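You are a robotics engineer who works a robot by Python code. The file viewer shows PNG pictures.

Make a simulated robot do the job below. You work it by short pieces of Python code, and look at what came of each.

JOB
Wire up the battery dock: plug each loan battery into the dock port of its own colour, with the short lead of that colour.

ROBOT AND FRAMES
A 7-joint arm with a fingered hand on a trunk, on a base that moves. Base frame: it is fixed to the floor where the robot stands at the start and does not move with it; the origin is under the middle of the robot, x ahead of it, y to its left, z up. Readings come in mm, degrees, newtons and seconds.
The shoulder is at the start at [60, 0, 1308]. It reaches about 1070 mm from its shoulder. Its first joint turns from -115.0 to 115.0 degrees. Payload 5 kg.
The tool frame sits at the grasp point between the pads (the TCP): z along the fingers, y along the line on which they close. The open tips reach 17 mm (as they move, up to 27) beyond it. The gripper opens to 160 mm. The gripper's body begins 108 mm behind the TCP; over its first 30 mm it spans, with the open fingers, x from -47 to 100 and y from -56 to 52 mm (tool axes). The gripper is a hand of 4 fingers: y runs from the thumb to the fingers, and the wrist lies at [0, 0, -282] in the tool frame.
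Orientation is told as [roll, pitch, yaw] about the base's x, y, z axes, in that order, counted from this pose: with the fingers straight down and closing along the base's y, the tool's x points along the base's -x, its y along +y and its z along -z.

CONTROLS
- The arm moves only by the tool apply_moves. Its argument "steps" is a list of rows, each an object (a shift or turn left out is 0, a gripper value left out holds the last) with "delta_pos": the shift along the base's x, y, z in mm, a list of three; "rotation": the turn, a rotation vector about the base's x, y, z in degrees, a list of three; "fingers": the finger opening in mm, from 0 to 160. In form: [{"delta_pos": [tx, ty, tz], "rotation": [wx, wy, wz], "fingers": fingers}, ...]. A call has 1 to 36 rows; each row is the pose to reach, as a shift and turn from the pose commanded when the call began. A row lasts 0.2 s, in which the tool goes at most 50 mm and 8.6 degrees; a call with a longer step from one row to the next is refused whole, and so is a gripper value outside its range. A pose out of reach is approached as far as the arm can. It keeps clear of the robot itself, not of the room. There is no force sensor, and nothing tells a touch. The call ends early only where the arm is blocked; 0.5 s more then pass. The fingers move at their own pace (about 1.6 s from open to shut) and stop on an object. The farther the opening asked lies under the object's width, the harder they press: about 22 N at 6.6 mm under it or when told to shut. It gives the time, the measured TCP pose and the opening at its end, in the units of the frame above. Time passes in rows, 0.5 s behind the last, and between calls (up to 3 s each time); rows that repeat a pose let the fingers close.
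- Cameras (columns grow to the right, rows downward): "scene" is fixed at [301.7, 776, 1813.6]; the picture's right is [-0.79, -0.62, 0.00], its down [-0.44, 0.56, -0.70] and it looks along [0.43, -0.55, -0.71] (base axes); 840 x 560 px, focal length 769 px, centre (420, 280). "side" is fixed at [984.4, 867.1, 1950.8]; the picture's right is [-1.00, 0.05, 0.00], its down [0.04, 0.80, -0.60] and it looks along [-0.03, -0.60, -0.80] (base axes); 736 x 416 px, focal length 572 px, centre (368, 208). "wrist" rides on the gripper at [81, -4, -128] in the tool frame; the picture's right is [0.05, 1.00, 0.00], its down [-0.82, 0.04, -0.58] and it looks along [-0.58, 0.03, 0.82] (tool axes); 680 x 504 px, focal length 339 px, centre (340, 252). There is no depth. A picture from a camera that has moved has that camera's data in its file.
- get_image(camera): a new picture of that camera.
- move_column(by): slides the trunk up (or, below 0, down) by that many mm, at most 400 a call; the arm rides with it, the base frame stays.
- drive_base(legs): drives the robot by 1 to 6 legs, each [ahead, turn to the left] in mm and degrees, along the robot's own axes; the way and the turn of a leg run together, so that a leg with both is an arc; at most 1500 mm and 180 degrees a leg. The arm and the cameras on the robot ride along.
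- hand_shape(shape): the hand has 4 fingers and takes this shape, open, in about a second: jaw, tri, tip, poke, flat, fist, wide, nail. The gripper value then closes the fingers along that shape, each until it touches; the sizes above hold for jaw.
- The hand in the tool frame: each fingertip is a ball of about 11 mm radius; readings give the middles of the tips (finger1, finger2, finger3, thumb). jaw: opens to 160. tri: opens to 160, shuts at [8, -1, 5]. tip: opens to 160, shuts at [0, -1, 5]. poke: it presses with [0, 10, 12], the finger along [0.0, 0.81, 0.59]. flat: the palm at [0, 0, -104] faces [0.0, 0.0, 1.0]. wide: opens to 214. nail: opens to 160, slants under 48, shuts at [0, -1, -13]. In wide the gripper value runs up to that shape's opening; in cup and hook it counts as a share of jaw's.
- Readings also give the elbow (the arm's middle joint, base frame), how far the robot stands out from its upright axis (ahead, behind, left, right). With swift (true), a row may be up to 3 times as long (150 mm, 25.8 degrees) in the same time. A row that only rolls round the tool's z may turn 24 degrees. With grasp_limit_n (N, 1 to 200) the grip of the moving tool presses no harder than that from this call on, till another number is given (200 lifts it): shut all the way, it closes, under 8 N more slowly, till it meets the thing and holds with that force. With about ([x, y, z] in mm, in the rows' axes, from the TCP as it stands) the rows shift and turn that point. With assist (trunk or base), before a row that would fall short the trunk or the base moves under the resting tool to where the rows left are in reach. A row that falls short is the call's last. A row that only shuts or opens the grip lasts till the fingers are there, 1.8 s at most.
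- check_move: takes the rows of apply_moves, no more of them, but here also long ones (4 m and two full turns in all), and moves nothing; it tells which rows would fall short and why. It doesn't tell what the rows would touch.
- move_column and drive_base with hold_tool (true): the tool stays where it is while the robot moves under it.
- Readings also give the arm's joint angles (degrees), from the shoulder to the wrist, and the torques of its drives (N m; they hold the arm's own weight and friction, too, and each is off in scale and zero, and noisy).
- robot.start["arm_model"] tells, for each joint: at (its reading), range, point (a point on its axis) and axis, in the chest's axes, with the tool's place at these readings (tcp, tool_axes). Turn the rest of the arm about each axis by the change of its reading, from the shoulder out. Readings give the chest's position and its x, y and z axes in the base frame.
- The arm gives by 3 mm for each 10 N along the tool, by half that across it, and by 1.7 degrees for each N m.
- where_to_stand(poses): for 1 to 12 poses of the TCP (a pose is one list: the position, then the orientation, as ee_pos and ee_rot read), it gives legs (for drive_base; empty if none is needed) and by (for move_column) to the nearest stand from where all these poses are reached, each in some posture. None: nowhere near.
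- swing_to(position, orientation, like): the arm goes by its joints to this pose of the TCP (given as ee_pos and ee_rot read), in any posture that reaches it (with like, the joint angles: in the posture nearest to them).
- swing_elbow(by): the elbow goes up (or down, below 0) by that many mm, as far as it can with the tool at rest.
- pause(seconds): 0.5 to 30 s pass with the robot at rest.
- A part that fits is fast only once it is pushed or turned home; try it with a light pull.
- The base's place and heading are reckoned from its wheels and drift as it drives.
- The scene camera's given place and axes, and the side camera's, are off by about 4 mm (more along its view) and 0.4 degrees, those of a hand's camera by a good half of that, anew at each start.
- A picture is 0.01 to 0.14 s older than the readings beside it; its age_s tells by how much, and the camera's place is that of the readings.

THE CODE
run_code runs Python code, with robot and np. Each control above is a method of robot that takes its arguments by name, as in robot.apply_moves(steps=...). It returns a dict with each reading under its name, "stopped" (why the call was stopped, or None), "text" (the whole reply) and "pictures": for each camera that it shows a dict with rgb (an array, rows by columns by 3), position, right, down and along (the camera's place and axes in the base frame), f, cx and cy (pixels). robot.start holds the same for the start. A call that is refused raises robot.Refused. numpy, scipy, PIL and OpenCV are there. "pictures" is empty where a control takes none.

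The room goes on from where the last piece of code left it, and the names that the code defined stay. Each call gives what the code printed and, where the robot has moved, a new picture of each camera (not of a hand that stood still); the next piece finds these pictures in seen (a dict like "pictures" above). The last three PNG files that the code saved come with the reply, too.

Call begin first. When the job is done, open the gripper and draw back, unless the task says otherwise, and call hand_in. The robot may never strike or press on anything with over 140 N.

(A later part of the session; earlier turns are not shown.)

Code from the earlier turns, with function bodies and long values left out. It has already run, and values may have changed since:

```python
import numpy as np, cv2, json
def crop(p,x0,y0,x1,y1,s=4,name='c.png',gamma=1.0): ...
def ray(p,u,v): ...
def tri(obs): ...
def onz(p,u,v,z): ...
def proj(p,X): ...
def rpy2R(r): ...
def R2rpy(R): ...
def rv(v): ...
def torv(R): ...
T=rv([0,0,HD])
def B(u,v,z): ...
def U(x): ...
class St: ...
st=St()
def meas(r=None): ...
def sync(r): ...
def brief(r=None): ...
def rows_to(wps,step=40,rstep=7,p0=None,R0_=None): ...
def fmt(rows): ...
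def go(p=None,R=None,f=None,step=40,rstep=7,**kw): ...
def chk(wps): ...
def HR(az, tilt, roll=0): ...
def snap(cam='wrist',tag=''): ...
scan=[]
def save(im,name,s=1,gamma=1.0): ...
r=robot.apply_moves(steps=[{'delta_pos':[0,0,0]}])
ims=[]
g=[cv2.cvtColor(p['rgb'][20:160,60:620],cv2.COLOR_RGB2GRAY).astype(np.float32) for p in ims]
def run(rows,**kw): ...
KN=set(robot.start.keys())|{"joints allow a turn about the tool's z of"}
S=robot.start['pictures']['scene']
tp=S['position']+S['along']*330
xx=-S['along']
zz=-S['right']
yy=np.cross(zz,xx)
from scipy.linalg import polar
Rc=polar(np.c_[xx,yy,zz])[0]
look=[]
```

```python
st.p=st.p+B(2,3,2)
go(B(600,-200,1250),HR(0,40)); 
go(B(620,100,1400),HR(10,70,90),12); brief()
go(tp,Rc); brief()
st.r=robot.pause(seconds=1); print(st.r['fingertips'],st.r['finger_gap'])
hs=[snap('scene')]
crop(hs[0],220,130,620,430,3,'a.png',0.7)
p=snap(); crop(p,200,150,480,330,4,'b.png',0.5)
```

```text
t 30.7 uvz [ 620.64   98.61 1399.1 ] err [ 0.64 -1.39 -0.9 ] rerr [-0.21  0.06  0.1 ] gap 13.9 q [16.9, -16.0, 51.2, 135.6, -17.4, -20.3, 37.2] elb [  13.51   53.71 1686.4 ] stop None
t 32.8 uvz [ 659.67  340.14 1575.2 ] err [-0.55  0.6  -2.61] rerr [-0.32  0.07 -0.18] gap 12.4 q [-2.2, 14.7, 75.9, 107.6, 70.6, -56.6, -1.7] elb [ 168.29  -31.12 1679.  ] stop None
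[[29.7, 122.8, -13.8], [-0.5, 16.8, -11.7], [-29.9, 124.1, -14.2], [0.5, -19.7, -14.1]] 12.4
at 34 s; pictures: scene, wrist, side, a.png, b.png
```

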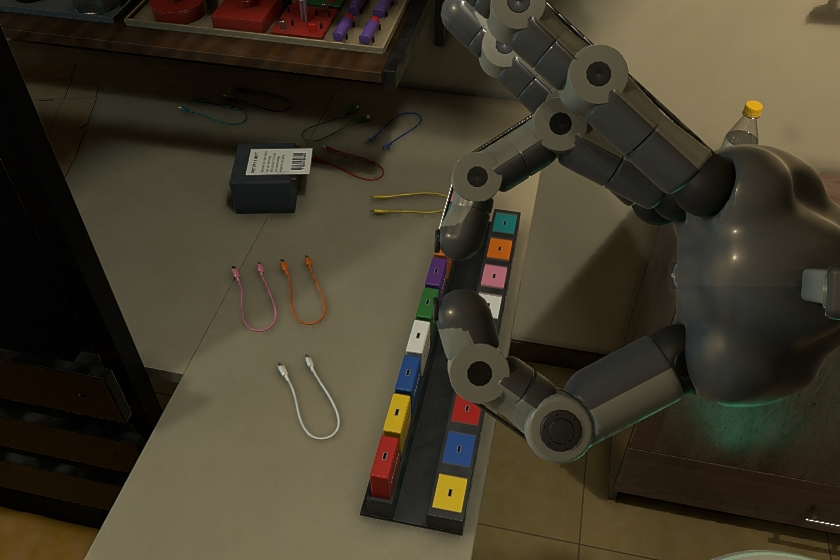

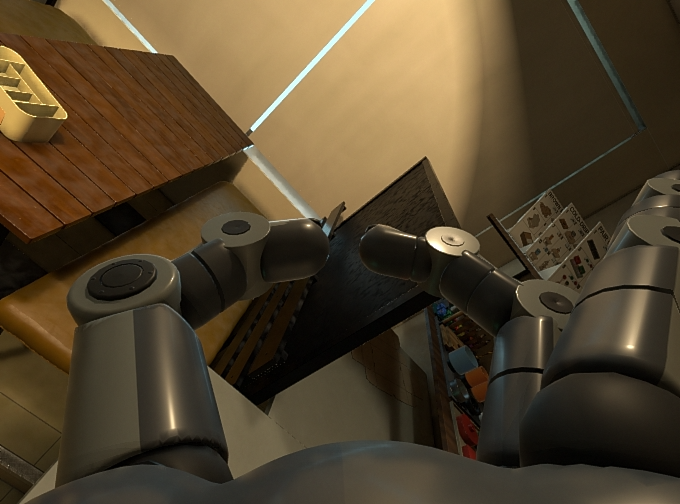

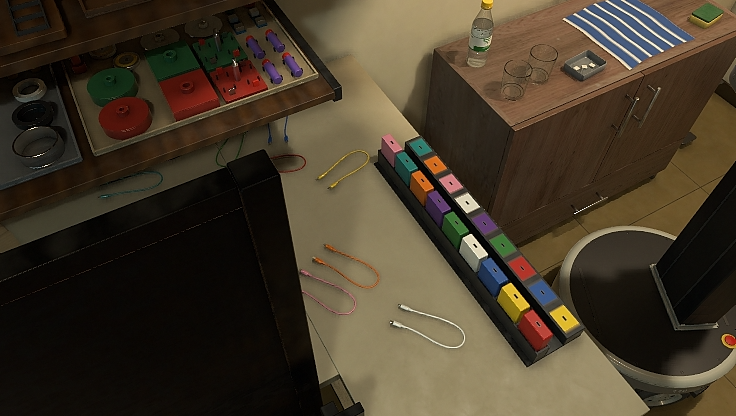

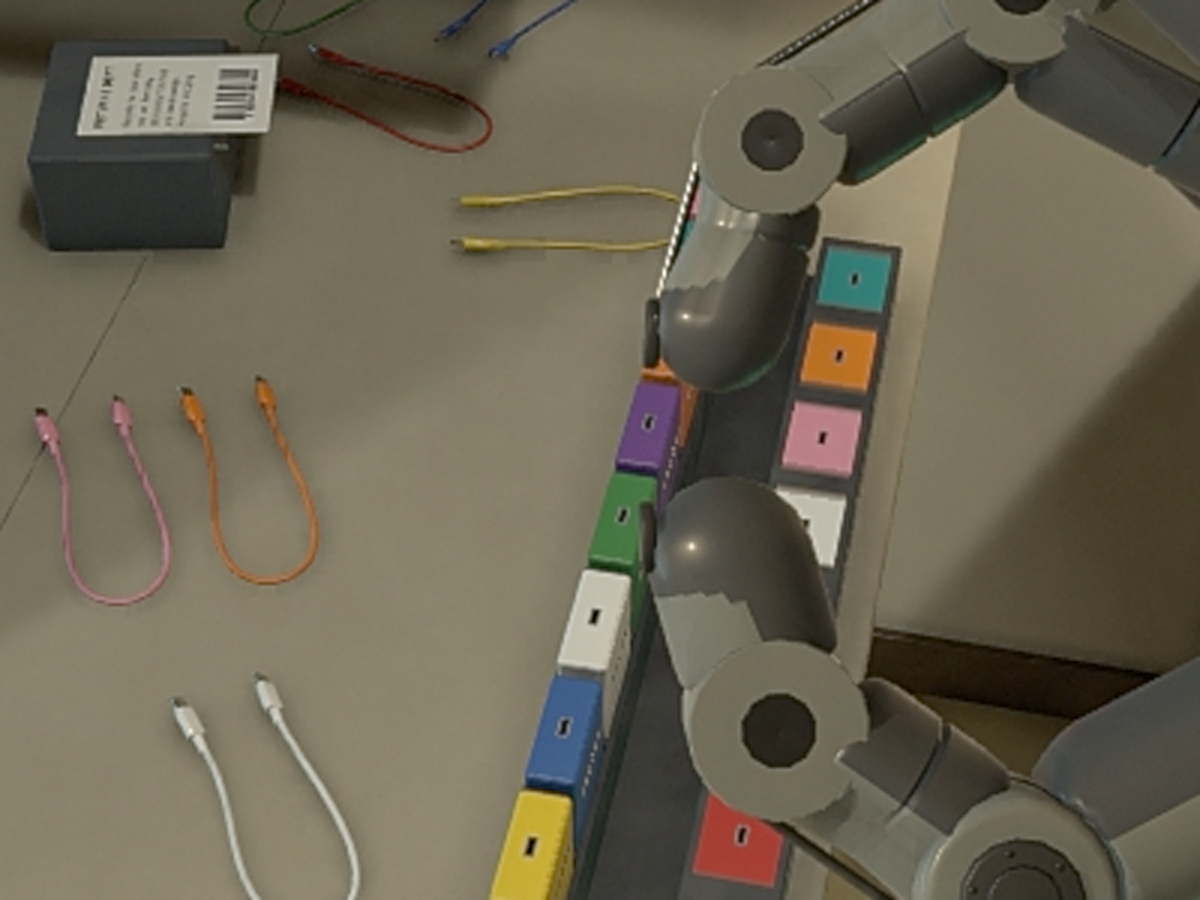

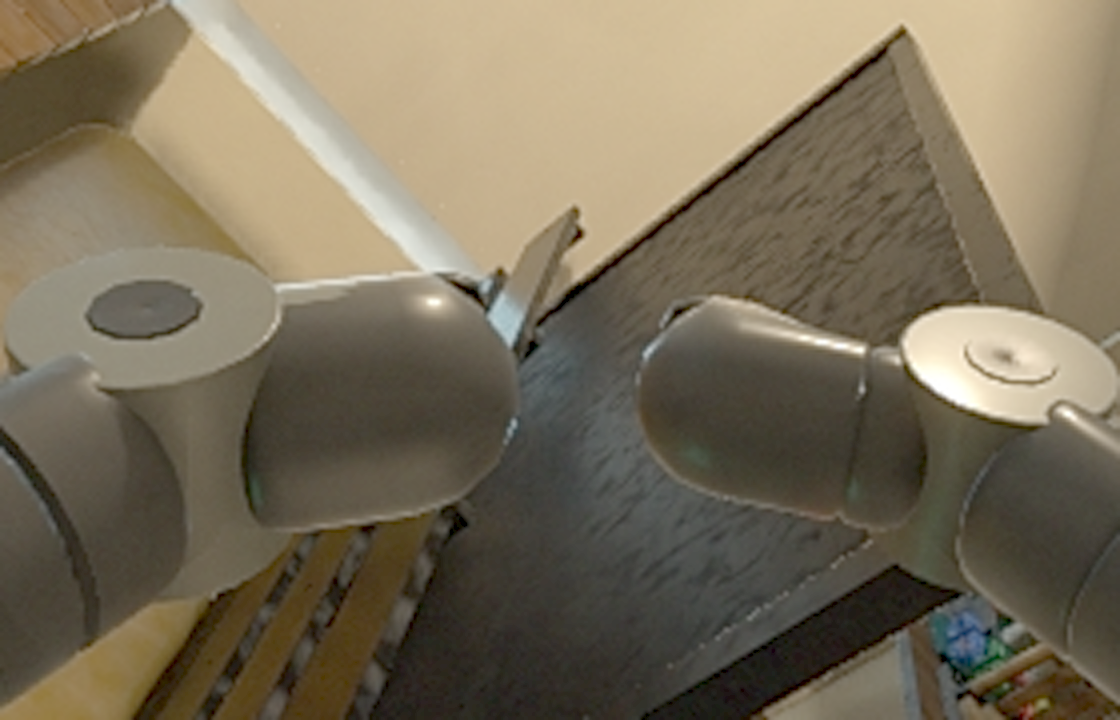

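```python
out=[]
go(tp-S['right']*(-70)+S['down']*(-45))
hs=[snap('scene')]
for sh in ['tip','tri','jaw']:
    st.r=robot.hand_shape(shape=sh); go(f=12); st.r=robot.pause(seconds=1); print(sh,st.r['fingertips'],st.r['finger_gap']); hs.append(snap('scene')); 
m=[(255*(h['rgb'][0:380,500:840]/255.)**0.7).astype(np.uint8) for h in hs]
save(np.hstack(m[:2]),'a.png',2);save(np.hstack(m[2:]),'b.png',2)
```

```text
tip [[30.2, 123.4, -13.3], [-0.5, 15.9, 6.2], [-29.8, 125.7, -15.0], [-0.1, -18.9, 4.4]] 10.9
tri [[29.4, 17.1, 5.4], [-0.7, 16.1, 5.4], [-30.6, 120.9, -11.0], [0.3, -18.5, 3.7]] 11.6
jaw [[29.8, 15.6, 6.0], [-0.7, 15.7, 6.0], [-30.1, 17.7, 7.1], [0.3, -17.9, 4.6]] 11.4
at 51 s; pictures: scene, wrist, side, a.png, b.png
```

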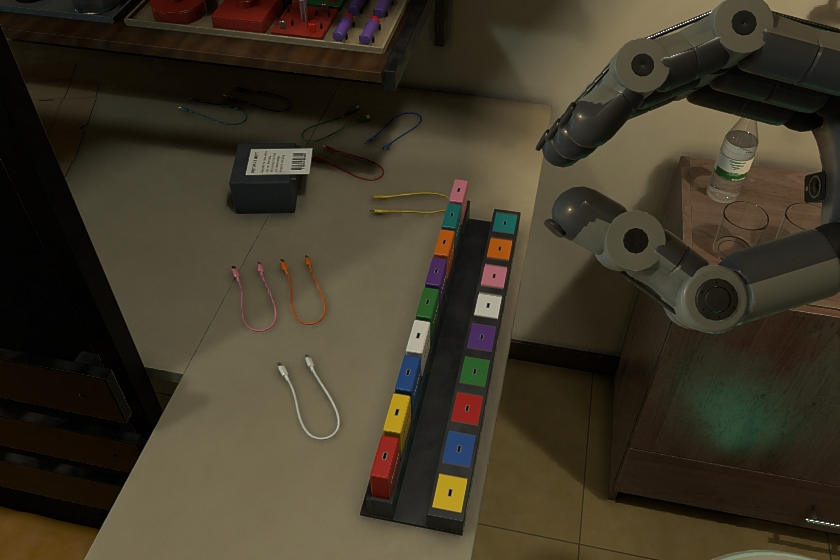

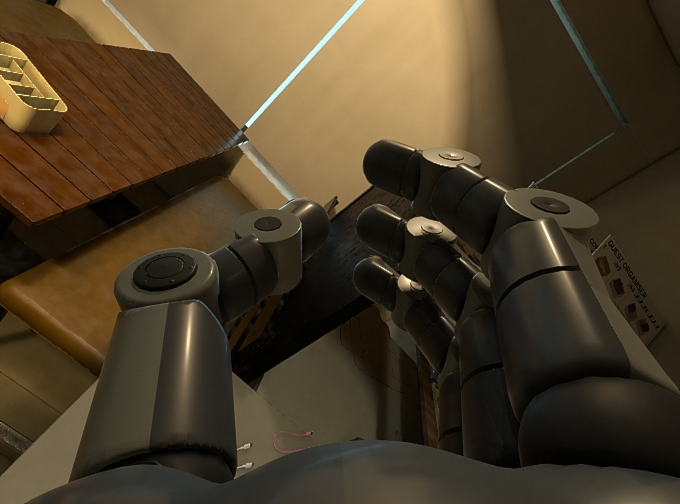

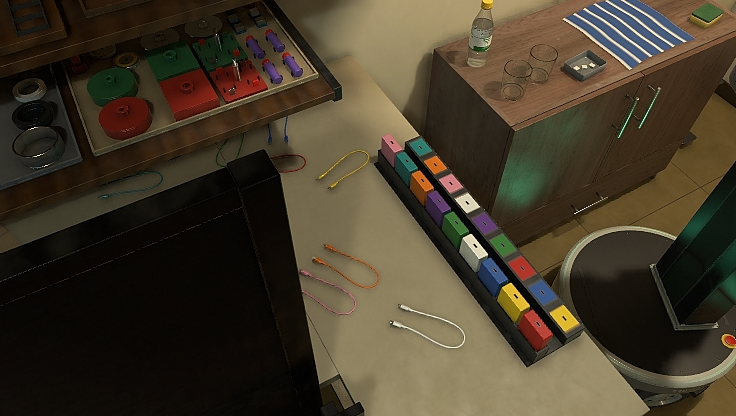

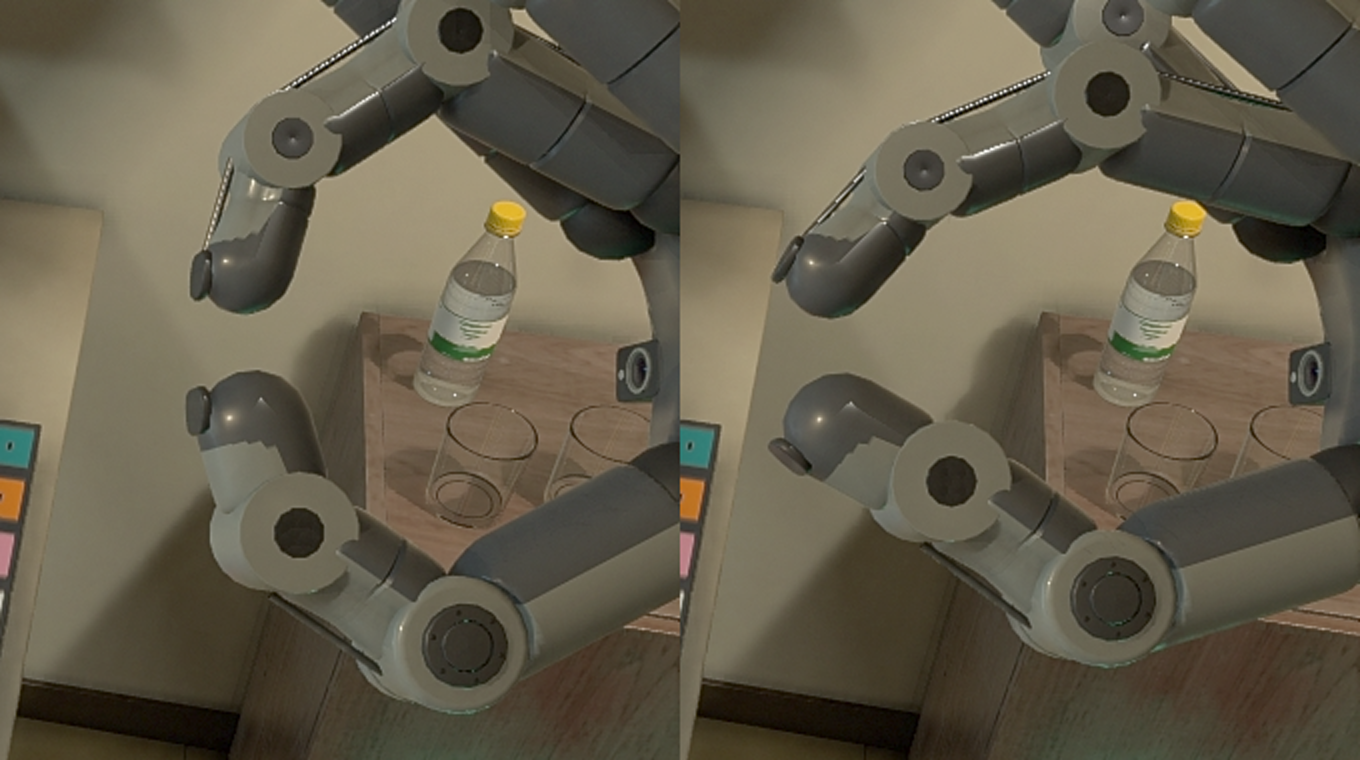

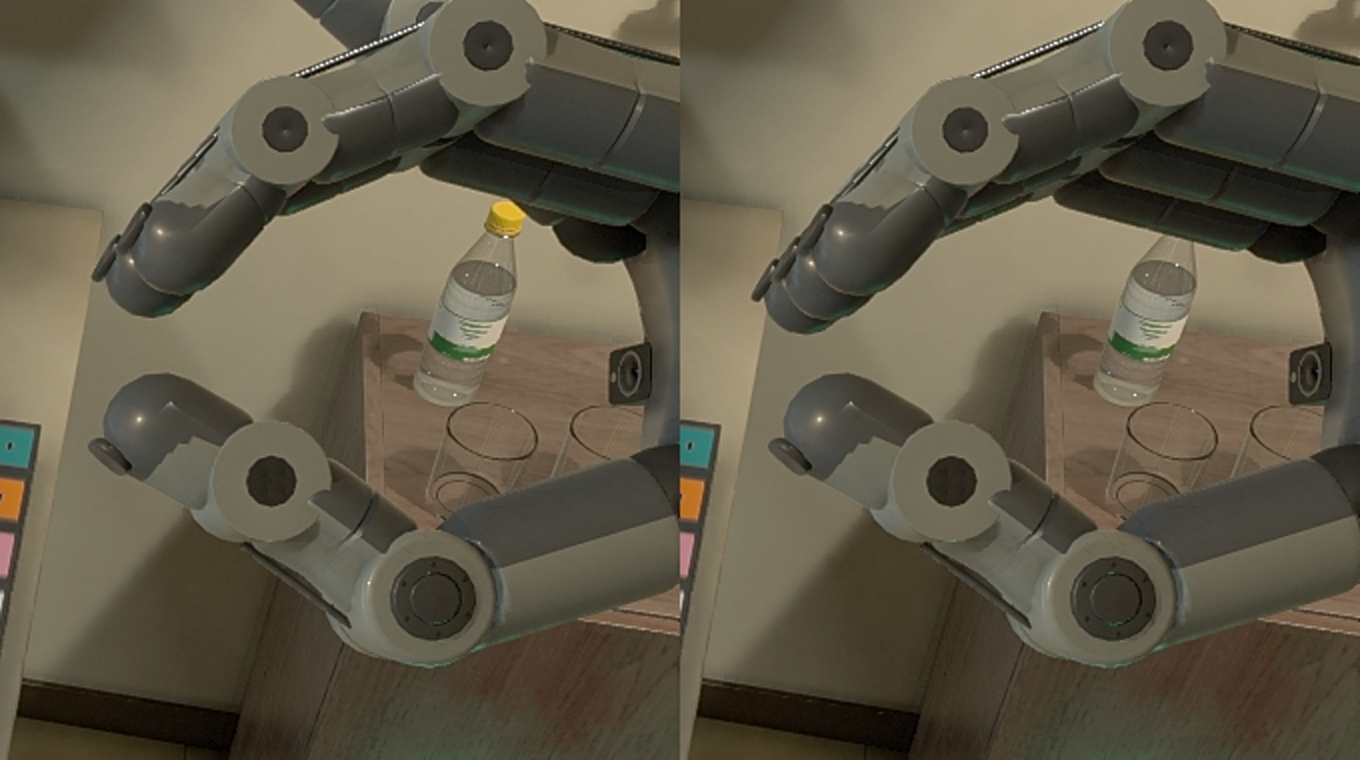

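```python
st.r=robot.hand_shape(shape='tip')
go(B(620,100,1400),HR(10,70,90)); brief()
go(B(500,0,1300),HR(0,25,180)); brief()
r=sync(robot.drive_base(legs=[[0,8.3],[262,0],[0,17.7]])); print(r['text']); brief()
```

```text
t 54.0 uvz [ 618.52  100.42 1397.5 ] err [-1.48  0.42 -2.5 ] rerr [-0.2  -0.03 -0.1 ] gap 160.4 q [-19.5, -10.2, 19.6, 136.0, 10.7, -18.9, 3.1] elb [  20.21   -8.75 1694.5 ] stop None
EXTRA [('out of reach, approached as far as the arm can', 'row 15 (row 15: joint 2, 5 at its end (1 is at the shoulder); short by 6.0 mm and 4.0 degrees)')]
t 58.5 uvz [ 505.76    2.22 1302.6 ] err [5.76 2.22 2.6 ] rerr [-2.49 -1.28  2.29] gap 160.4 q [-81.9, -17.4, -42.3, 128.3, 164.9, -48.7, -50.6] elb [  24.46 -112.95 1684.4 ] stop None
clock: 62.2
ee_pos: [570.4, 437.4, 1303.4]
ee_rot: [2.9, 26.3, -124.2]
finger_gap: 160.4
shape: tip
fingertips: [[29.6, 124.0, -13.7], [-0.5, 90.0, 7.2], [-30.0, 122.8, -12.7], [0.3, -93.1, 5.0]]
joint angles: [-81.7, -17.4, -42.1, 128.4, 164.7, -48.6, -50.6]
joint torques: [0.04, -5.53, 2.84, -11.44, -0.24, 0.67, -0.19]
elbow: [369.1, -11.5, 1686.8]
trunk travel left (down, up): [-916.0, 74.0]
robot x, y, heading: [259.0, 38.2, 25.9]
stands out: [545.0, 302.0, 345.0, 345.0]
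chest position: [261.9, 36.9, 1307.1]
chest axes: [[0.8983, 0.4394, -0.0001], [-0.4394, 0.8983, 0.0001], [0.0001, -0.0001, 1.0]]
t 62.2 uvz [ 704.42  143.09 1303.4 ] err [0. 0. 0.] rerr [0. 0. 0.] gap 160.4 q [-81.7, -17.4, -42.1, 128.4, 164.7, -48.6, -50.6] elb [ 326.7  -172.14 1686.8 ] stop None
at 62 s; pictures: scene, wrist, side
```

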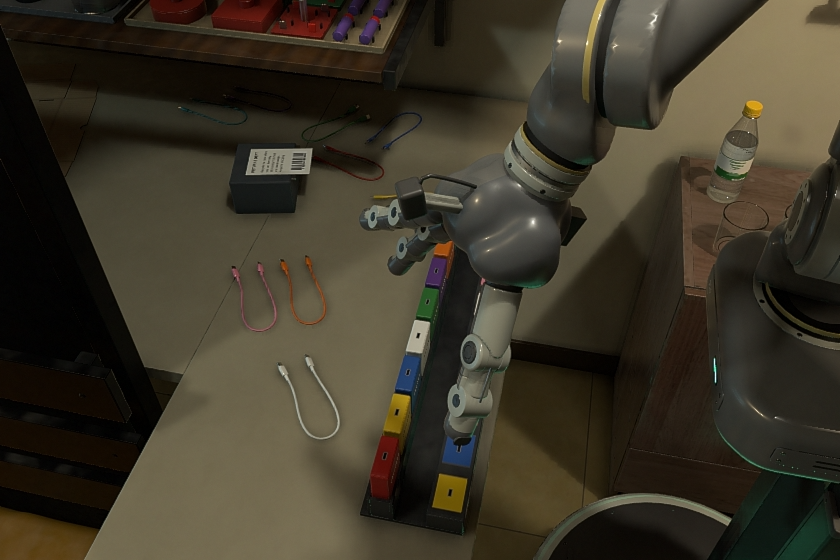

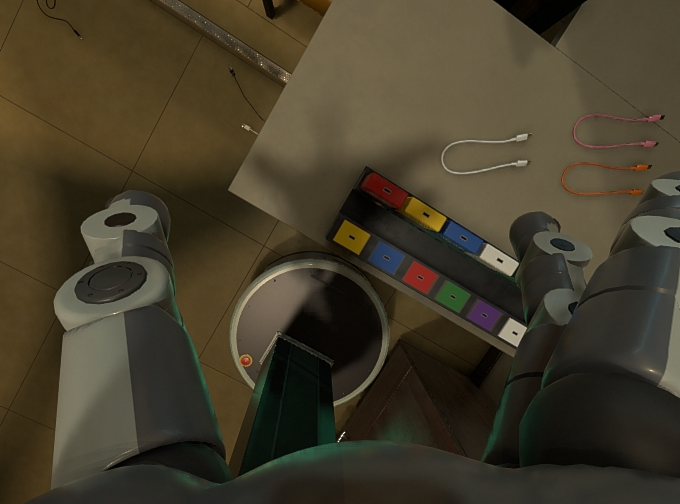

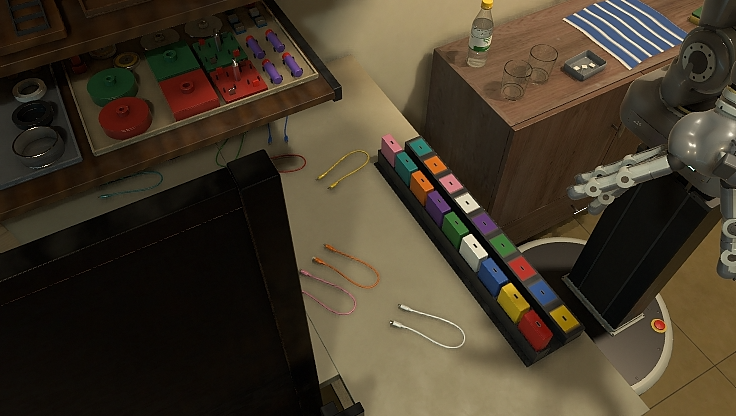

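```python
AM=robot.start['arm_model']
q0=np.array(AM['at']);AP=np.array(AM['point']);AX=np.array(AM['axis']);AX/=np.linalg.norm(AX,axis=1)[:,None];QR=np.array(AM['range'])
TA=polar(np.array(AM['tool_axes']).T)[0]
def rod(a,t):
    K=np.array([[0,-a[2],a[1]],[a[2],0,-a[0]],[-a[1],a[0],0]]);return np.eye(3)+np.sin(t)*K+(1-np.cos(t))*K@K
def chest(r=None):
    r=r or st.r; return np.array(r['chest position']),polar(np.array(r['chest axes']).T)[0]
def fk(q,ch=None):
    c,C=ch or chest()
    R=C.copy();t=c.copy();pts=[];axs=[]
    for i in range(7):
        pts.append(R@AP[i]+t);axs.append(R@AX[i])
        Ri=rod(AX[i],np.radians(q[i]-q0[i])); t=t+R@(AP[i]-Ri@AP[i]); R=R@Ri
    return R@np.array(AM['tcp'])+t,R@TA,np.array(pts),np.array(axs)
def ik(p,R,q,ch=None,it=60,pref=None):
    q=np.array(q,float)
    for k in range(it):
        x,X,pts,axs=fk(q,ch)
        e=np.r_[(p-x)/300,np.radians(torv(R@X.T))]
        J=np.vstack([np.cross(axs,x-pts).T/300,axs.T])
        Ji=J.T@np.linalg.inv(J@J.T+1e-3*np.eye(6))
        dq=Ji@e
        if pref is not None and k<it-10: dq+=(np.eye(7)-Ji@J)@np.radians(pref-q)*0.2
        dq*=min(1,0.3/(np.abs(dq).max()+1e-9))
        q=np.clip(q+np.degrees(dq),QR[:,0],QR[:,1])
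        if pref is None and np.linalg.norm(e)<1e-4: break
    x,X,pts,axs=fk(q,ch)
    return q,np.linalg.norm(p-x)+5*np.linalg.norm(torv(R@X.T))
x,X,pts,_=fk(st.r['joint angles']); print(x,R2rpy(X),pts[3],st.r['elbow'])
def sols(p,R,ch=None,n=25,seed=0):
    rg=np.random.default_rng(seed);out=[]
    for i in range(n):
        qi=np.r_[rg.uniform(-40,40),40,rg.uniform(-30,30),90,rg.uniform(-150,150,3)]
        q,e=ik(p,R,qi,ch,pref=np.r_[qi[0]*0,40,0,90,qi[4:]*0])
        if e<2 and not any(np.abs(q-o).max()<20 for o in out): out.append(q)
    return out
ch=(B(150,-80,1307),T)
for nm,p,R in [('pick',B(977,-104,900),HR(-30,30)),('pick0',B(950,-104,900),HR(0,30)),('pick180',B(900,-104,900),HR(180,30)),('bat',B(757,-112,1000),HR(0,60,180)),('port',B(675,-247,945),HR(0,60,180)),('port2',B(675,-247,945),HR(0,30,0)),('batfar',B(775,-112,1000),HR(180,60,180))]:
    for c in [ch,chest()]:
        print(nm,U(c[0]))
        for q in sols(p,R,c,12): print('   ',q.round(0),U(fk(q,c)[2][3]).round(0))
```

```text
[ 570.72  435.59 1303.1 ] [   2.89   26.24 -124.28] [ 367.84  -12.21 1685.15] [369.1, -11.5, 1686.8]
pick [ 150.  -80. 1307.]
    [-37.  85. -59.  75. -92. -37.  94.] [ 540.  126. 1320.]
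    [ -7.  66.  -4.  75. 140. -22. 172.] [ 578.  -41. 1426.]
    [-12.  67. -13.  75. -29.  19. -32.] [ 575.  -10. 1422.]
    [  17.   73.   35.   75.  101.  -47. -164.] [ 579. -171. 1391.]
pick [ 251.57  -81.64 1307.1 ]
    [-34.  66. -37.  98. -91. -12.  61.] [ 629.  102. 1438.]
    [-23.  60. -23.  98. 151.  -2. 165.] [ 643.   44. 1468.]
    [-23.  60. -23.  98. -23.   2. -22.] [ 642.   45. 1468.]
    [  -2.   57.    4.   98.   92.  -22. -141.] [ 657.  -66. 1485.]
pick0 [ 150.  -80. 1307.]
    [-15.  65. -25.  87. -82. -20.  17.] [ 567.   -0. 1439.]
    [  6.  62.   5.  87. 131.  -3. 135.] [ 567. -114. 1456.]
    [  6.  62.   5.  87. -46.   3. -51.] [ 568. -112. 1457.]
pick0 [ 251.57  -81.64 1307.1 ]
    [  29.   60.   31.  108. -136.   26.   11.] [ 630. -232. 1472.]
    [-11.  55. -16. 108. -35. -19. -38.] [ 647.  -28. 1496.]
    [ -5.  54.  -9. 108. 148.  15. 117.] [ 648.  -59. 1502.]
pick180 [ 150.  -80. 1307.]
pick180 [ 251.57  -81.64 1307.1 ]
    [ -15.   87.  -47.   47.  -99. -111.  -72.] [ 693.   -6. 1303.]
    [ -5.  80. -17.  47. -17. 103.  50.] [ 699.  -59. 1336.]
    [  21.   89.   55.   47.  164. -116.  -34.] [ 684. -192. 1288.]
bat [ 150.  -80. 1307.]
    [ 47.  60.  38. 139.  18. -76.  72.] [ 466. -321. 1473.]
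    [-32.  58. -35. 139. 151.  83. -81.] [ 515.   87. 1482.]
    [ -81.  129.  -69.  139.   27.  -88. -123.] [ 289.  201. 1050.]
bat [ 251.57  -81.64 1307.1 ]
port [ 150.  -80. 1307.]
    [ 81.  72.  35. 138. -15. -59.  56.] [ 293. -449. 1396.]
    [  17.   61.  -17.  138.  120.  100. -115.] [ 550. -193. 1459.]
    [ -72.  143.  -52.  138.   59. -105. -121.] [303. 112. 982.]
port [ 251.57  -81.64 1307.1 ]
    [ 91.  71.  25. 146. -29. -63.  57.] [ 320. -459. 1400.]
    [  44.   64.   -7.  146.  104.  104. -140.] [ 572. -336. 1444.]
    [ -85.  142.  -27.  146.   77. -112. -120.] [348. 124. 979.]
port2 [ 150.  -80. 1307.]
    [  73.   57.   48.  133. -150.   30.   -5.] [ 337. -394. 1498.]
    [ 18.  41. -10. 133. 131.  33. 100.] [ 478. -173. 1573.]
    [  5.  44. -23. 133. -37. -40. -50.] [ 500. -122. 1562.]
port2 [ 251.57  -81.64 1307.1 ]
    [  90.   59.   50.  146. -162.   37.   -9.] [ 343. -426. 1485.]
    [ 22.  40. -14. 146. 129.  46.  85.] [ 565. -195. 1579.]
    [  8.  43. -27. 146. -30. -54. -58.] [ 597. -141. 1564.]
batfar [ 150.  -80. 1307.]
batfar [ 251.57  -81.64 1307.1 ]
    [ -14.   81.  -36.   55.  -96. -148.  130.] [ 693.  -10. 1339.]
    [-20.  87. -53.  55. -33. 160. 172.] [ 686.   23. 1305.]
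    [   4.   75.    3.   55.  -59.  141. -145.] [ 695. -106. 1367.]
at 62 s; pictures: none, as the robot has not moved
```

```python
def swing(p,R,like=None):
    kw={} if like is None else {'like':[float(x) for x in like]}
    r=robot.swing_to(position=[float(x) for x in p],orientation=[float(x) for x in R2rpy(R)],**kw)
    st.r=r; m,M=meas(r)
    if r['stopped'] or np.linalg.norm(m-p)>6: print('swing off',r['text'][:400]); sync(r); raise RuntimeError('swing')
    st.p=np.array(p,float); st.R=R.copy(); return r
_snap=snap
def snap(cam='wrist',tag=''):
    p=_snap(cam,tag); p['cmd']=(st.p.copy(),st.R.copy()); return p
def wait(s=0.6):
    st.r=robot.pause(seconds=s); return st.r
p,R=B(780,-50,1200),HR(0,0)
for q in sols(p,R,n=10): print(q.round(0))
swing(p,R,like=[0,40,0,90,-50,80,0]); brief()
cal=[]
for (u,v,z,az,ti,ro) in [(780,0,1060,0,0,0),(760,-150,1060,0,0,0),(760,-300,1060,0,-5,0),(740,-330,1040,-20,10,0),(720,-200,1040,0,20,20),(720,-50,1040,20,20,0),(740,-100,1120,0,0,-40),(740,-180,1080,0,0,-90)]:
    go(B(u,v,z),HR(az,ti,ro)); wait(); brief(); cal.append(snap(tag='cal'))
save(np.vstack([np.hstack([c['rgb'] for c in cal[i:i+2]]) for i in (0,2)]),'a.png',1,0.7)
save(np.vstack([np.hstack([c['rgb'] for c in cal[i:i+2]]) for i in (4,6)]),'b.png',1,0.7)
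```

```text
[ -67.   46.  -87.  112. -106.  -87.   77.]
[ -62.   79. -107.  112.   28.  126.  172.]
[   7.   13.   12.  112.  -21.   64. -101.]
t 70.0 uvz [ 780.79  -50.26 1200.5 ] err [ 0.79 -0.26  0.5 ] rerr [-0.1  0.  -0.3] gap 160.4 q [51.6, 26.0, 67.0, 112.3, -47.3, 70.4, -81.3] elb [ 453.65 -197.01 1646.5 ] stop None
t 71.9 uvz [ 779.18   -0.41 1059.4 ] err [-0.82 -0.41 -0.6 ] rerr [-0.1  0.  -0.3] gap 160.4 q [34.0, 39.0, 53.2, 117.3, -58.6, 53.9, -57.9] elb [ 548.28 -196.65 1591.8 ] stop None
t 73.7 uvz [ 760.94 -150.73 1060.2 ] err [ 0.94 -0.73  0.2 ] rerr [ 0.1 -0.1 -0.3] gap 160.4 q [53.5, 36.8, 53.2, 120.4, -57.0, 51.7, -75.9] elb [ 487.74 -266.48 1601.8 ] stop None
t 75.6 uvz [ 759.97 -302.57 1061.3 ] err [-0.03 -2.57  1.3 ] rerr [ 0.2   0.2  -0.12] gap 160.4 q [62.7, 42.4, 48.4, 107.8, -58.0, 63.7, -100.6] elb [ 469.04 -315.33 1571.6 ] stop None
t 77.4 uvz [ 739.02 -331.63 1039.7 ] err [-0.98 -1.63 -0.3 ] rerr [ 0.03  0.09 -0.  ] gap 160.4 q [69.6, 35.5, 44.6, 121.9, -57.3, 34.5, -69.3] elb [ 425.44 -302.07 1605.1 ] stop None
t 79.3 uvz [ 721.62 -200.09 1040.2 ] err [ 1.62 -0.09  0.2 ] rerr [0.06 0.14 0.17] gap 160.4 q [51.3, 21.9, 32.2, 140.9, -66.5, 4.8, -29.6] elb [ 440.69 -202.14 1653.1 ] stop None
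t 81.6 uvz [ 720.64  -50.85 1040.9 ] err [ 0.64 -0.85  0.9 ] rerr [ 0.09  0.03 -0.37] gap 160.4 q [25.5, 19.2, 26.1, 143.8, -84.8, 1.2, -27.7] elb [ 464.43 -133.39 1665.  ] stop None
t 84.2 uvz [ 740.1  -101.07 1117.3 ] err [ 0.1  -1.07 -2.7 ] rerr [-0.22 -0.05  0.2 ] gap 160.4 q [60.7, 33.3, 69.2, 123.5, -57.5, 60.3, -112.8] elb [ 452.37 -257.8  1623.  ] stop None
t 86.9 uvz [ 740.7  -180.35 1079.1 ] err [ 0.7  -0.35 -0.9 ] rerr [0.2 0.2 0.1] gap 160.4 q [68.7, 42.5, 67.8, 122.6, -68.6, 61.2, -166.0] elb [ 449.53 -318.38 1580.7 ] stop None
at 87 s; pictures: scene, wrist, side, a.png, b.png
```

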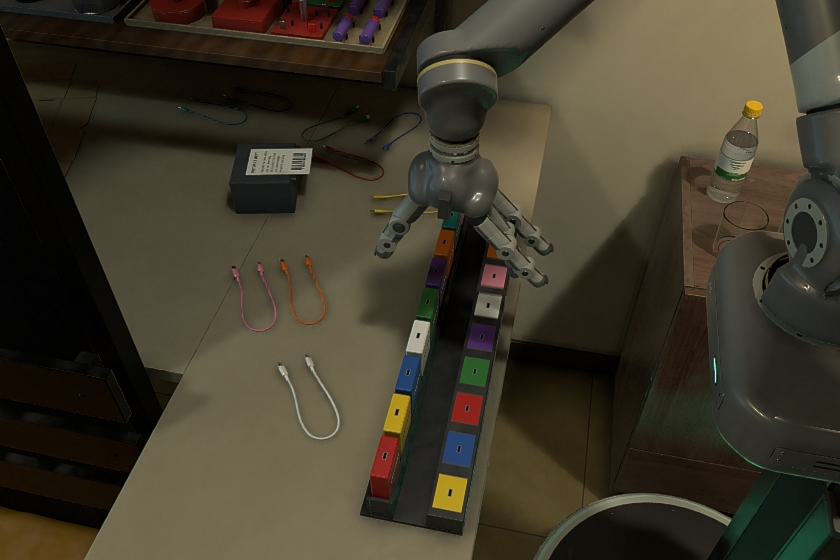

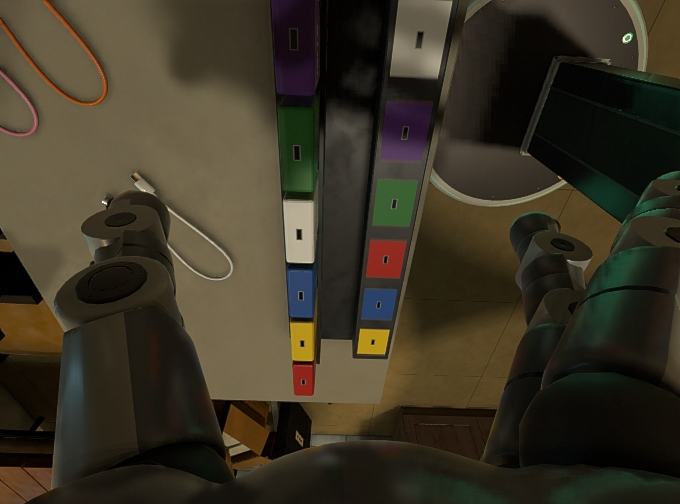

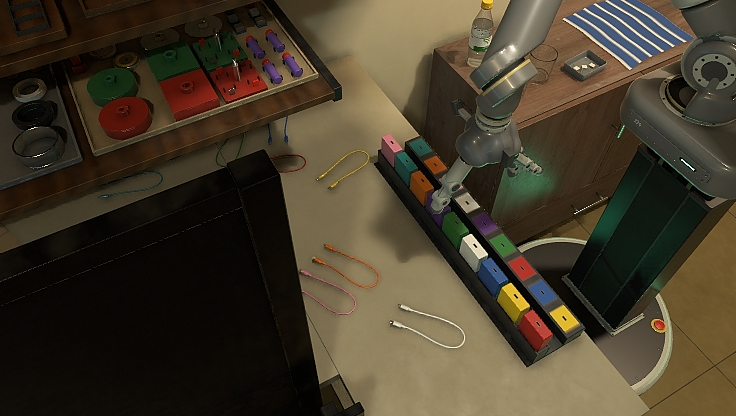

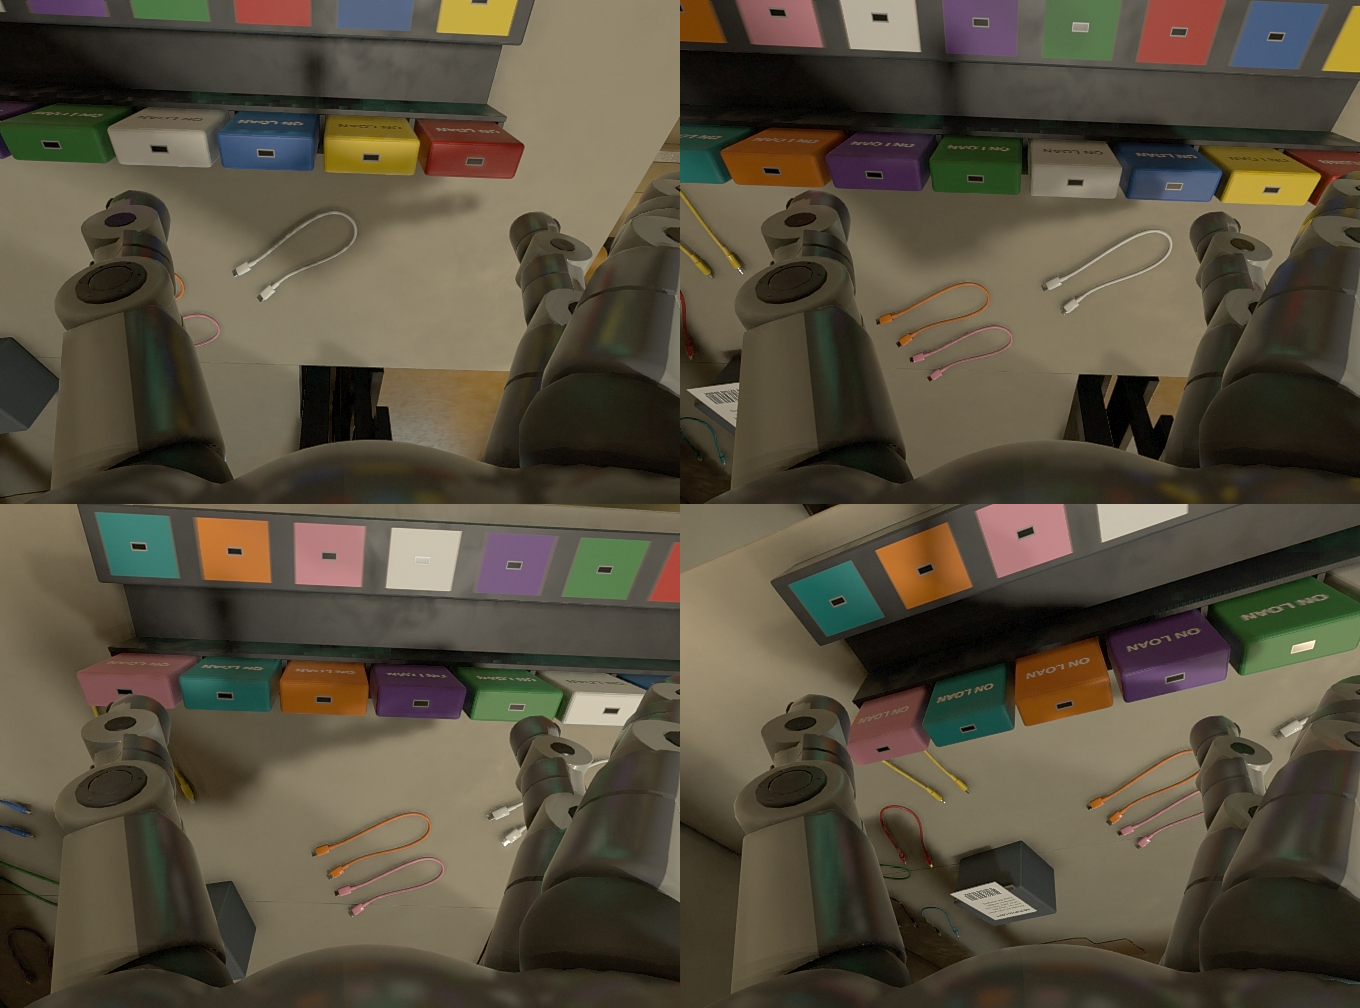

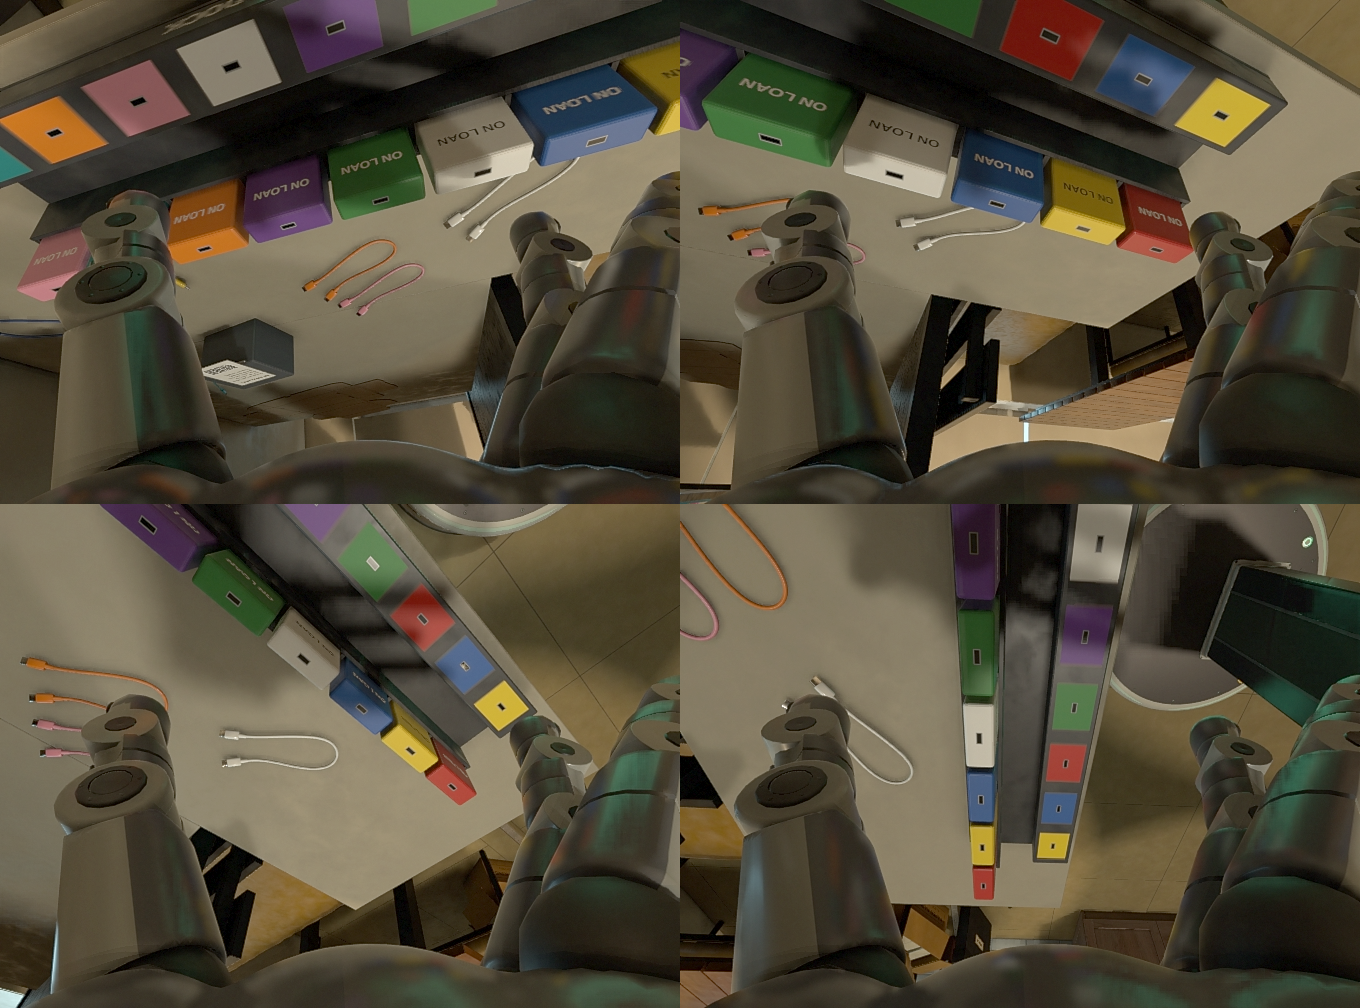

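```python
go(B(740,-100,1080),HR(0,0,0))
for (u,v,z,az,ti,ro) in [(740,-150,1070,0,0,80),(720,-150,1050,0,10,130),(720,-100,1040,0,25,180),(720,-300,1040,0,25,180)]:
    go(B(u,v,z),HR(az,ti,ro)); wait(); brief(); cal.append(snap(tag='cal'))
PORT=['teal','orange','pink','white','purple','green','red','blue','yellow']
BAT=['pink','teal','orange','purple','green','white','blue','yellow','red']
def ortho(p,c,hu,hv,s,R=None):
    # top view of plane z=c[2]; u up, v left
    us=c[0]+hu-(np.arange(int(2*hu*s))+.5)/s; vs=c[1]+hv-(np.arange(int(2*hv*s))+.5)/s
    UU,VV=np.meshgrid(us,vs,indexing='ij')
    X=np.stack([UU,VV,np.full_like(UU,c[2])],-1).reshape(-1,3)@T.T
    uv=proj(p,X).reshape(len(us),len(vs),2).astype(np.float32)-OFF
    return cv2.remap(p['rgb'],uv[...,0],uv[...,1],cv2.INTER_CUBIC),us,vs
OFF=0.5
o=[ortho(cal[i],(683,-180,925),35,320,2)[0] for i in (1,2,10,11)]+[ortho(cal[i],(765,-180,978),25,320,2)[0] for i in (1,2,10,11)]
save(np.vstack(o),'a.png',1,0.7)
```

```text
t 93.2 uvz [ 739.74 -150.85 1070.3 ] err [-0.26 -0.85  0.3 ] rerr [-0.1  -0.02 -0.2 ] gap 160.4 q [45.7, 27.1, 41.6, 124.0, -40.6, 45.1, -5.6] elb [ 470.64 -205.29 1636.5 ] stop None
t 95.9 uvz [ 720.06 -151.04 1048.7 ] err [ 0.06 -1.04 -1.3 ] rerr [-0.31  0.11  0.06] gap 160.4 q [36.1, 20.0, 27.0, 135.8, -29.7, 20.6, 46.4] elb [ 456.03 -161.34 1658.4 ] stop None
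EXTRA [('out of reach, approached as far as the arm can', 'row 8 (row 8: joint 4 at its end (1 is at the shoulder); short by 5.0 mm and 5.0 degrees)')]
STOPPED/SHORT None [ 2.08 -5.85  0.7 ]
clock: 97.9
ee_pos: [695.4, 221.4, 1040.7]
ee_rot: [1.4, 23.5, -148.6]
finger_gap: 160.4
shape: tip
fingertips: [[29.6, 124.0, -13.7], [-0.5, 90.0, 7.2], [-29.4, 123.3, -13.3], [0.3, -93.1, 5.0]]
joint angles: [14.8, 17.1, 9.6, 146.8, -0.9, -8.2, 83.7]
joint torques: [0.8, -16.23, 1.04, -4.72, -0.05
Traceback (most recent call last):
  File "code14", line 4, in <module>
    go(B(u,v,z),HR(az,ti,ro)); wait(); brief(); cal.append(snap(tag='cal'))
    ~~^^^^^^^^^^^^^^^^^^^^^^^
  File "code4", line 50, in go
    return run(rows_to([(st.p if p is None else p,st.R if R is None else R,f)],step,rstep),**kw)
  File "code7", line 11, in run
    print('STOPPED/SHORT',r['stopped'],U(p-ch[-1][0])); print(r['text'][:300]); sync(r); raise RuntimeError('short')
                                                                                         ^^^^^^^^^^^^^^^^^^^^^^^^^^^
RuntimeError: short
at 98 s; pictures: scene, wrist, side
```

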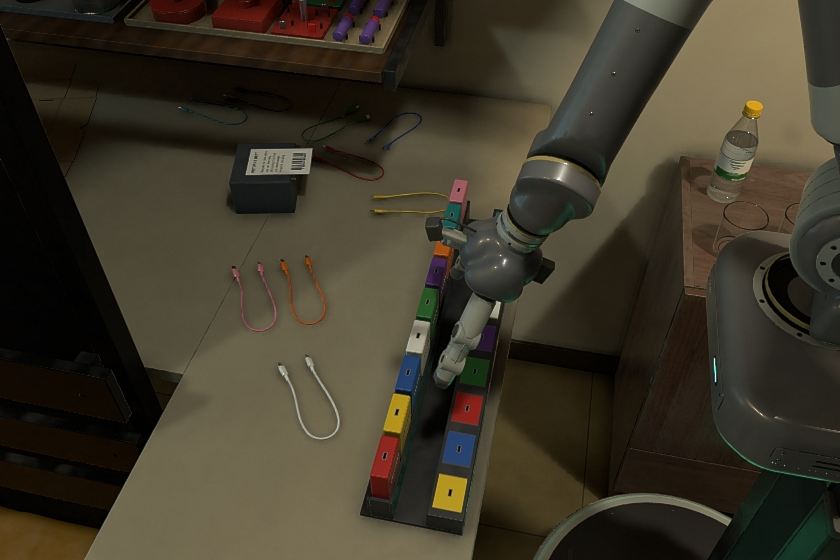

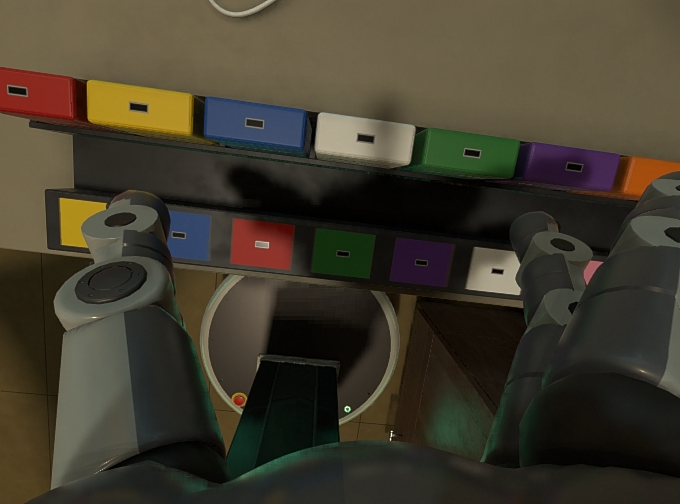

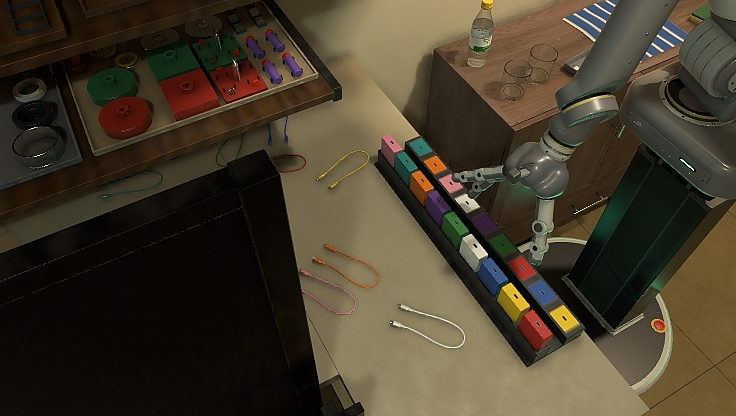

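```python
go(B(760,-120,1080),HR(0,20,180))
swing(B(760,-120,1090),HR(0,20,180),like=st.r['joint angles']); brief()
for (u,v,z,az,ti,ro) in [(740,-120,1040,0,20,180),(730,-330,1040,0,20,180)]:
    go(B(u,v,z),HR(az,ti,ro)); wait(); brief(); cal.append(snap(tag='cal'))
PORT=['teal','orange','pink','white','purple','green','red','blue','yellow']
BAT=['pink','teal','orange','purple','green','white','blue','yellow','red']
def ortho(p,c,hu,hv,s,R=None):
    us=c[0]+hu-(np.arange(int(2*hu*s))+.5)/s; vs=c[1]+hv-(np.arange(int(2*hv*s))+.5)/s
    UU,VV=np.meshgrid(us,vs,indexing='ij')
    X=np.stack([UU,VV,np.full_like(UU,c[2])],-1).reshape(-1,3)@T.T
    uv=proj(p,X).reshape(len(us),len(vs),2).astype(np.float32)-OFF
    return cv2.remap(p['rgb'],uv[...,0],uv[...,1],cv2.INTER_CUBIC),us,vs
OFF=0.5
o=[ortho(cal[i],(683,-180,925),35,320,2)[0] for i in (1,2,10,11)]+[ortho(cal[i],(765,-180,978),25,320,2)[0] for i in (1,2,10,11)]
save(np.vstack(o),'a.png',1,0.7)
```

```text
t 99.3 uvz [ 759.92 -120.19 1090.8 ] err [-0.08 -0.19  0.8 ] rerr [-0.09 -0.1  -0.03] gap 160.4 q [15.2, 12.8, 9.3, 137.4, -3.1, 11.7, 80.9] elb [ 432.95 -106.91 1674.8 ] stop None
t 100.8 uvz [ 740.1  -119.31 1040.2 ] err [0.1  0.69 0.2 ] rerr [-0.19  0.2  -0.07] gap 160.4 q [12.9, 18.9, 6.7, 141.1, -0.9, 0.4, 83.9] elb [ 468.54 -110.81 1662.4 ] stop None
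t 103.2 uvz [ 730.27 -329.03 1040.5 ] err [0.27 0.97 0.5 ] rerr [-0.19  0.2  -0.07] gap 160.4 q [65.2, 28.4, 30.7, 129.1, -12.2, 11.9, 56.4] elb [ 418.75 -263.09 1629.1 ] stop None
at 103 s; pictures: scene, wrist, side, a.png
```

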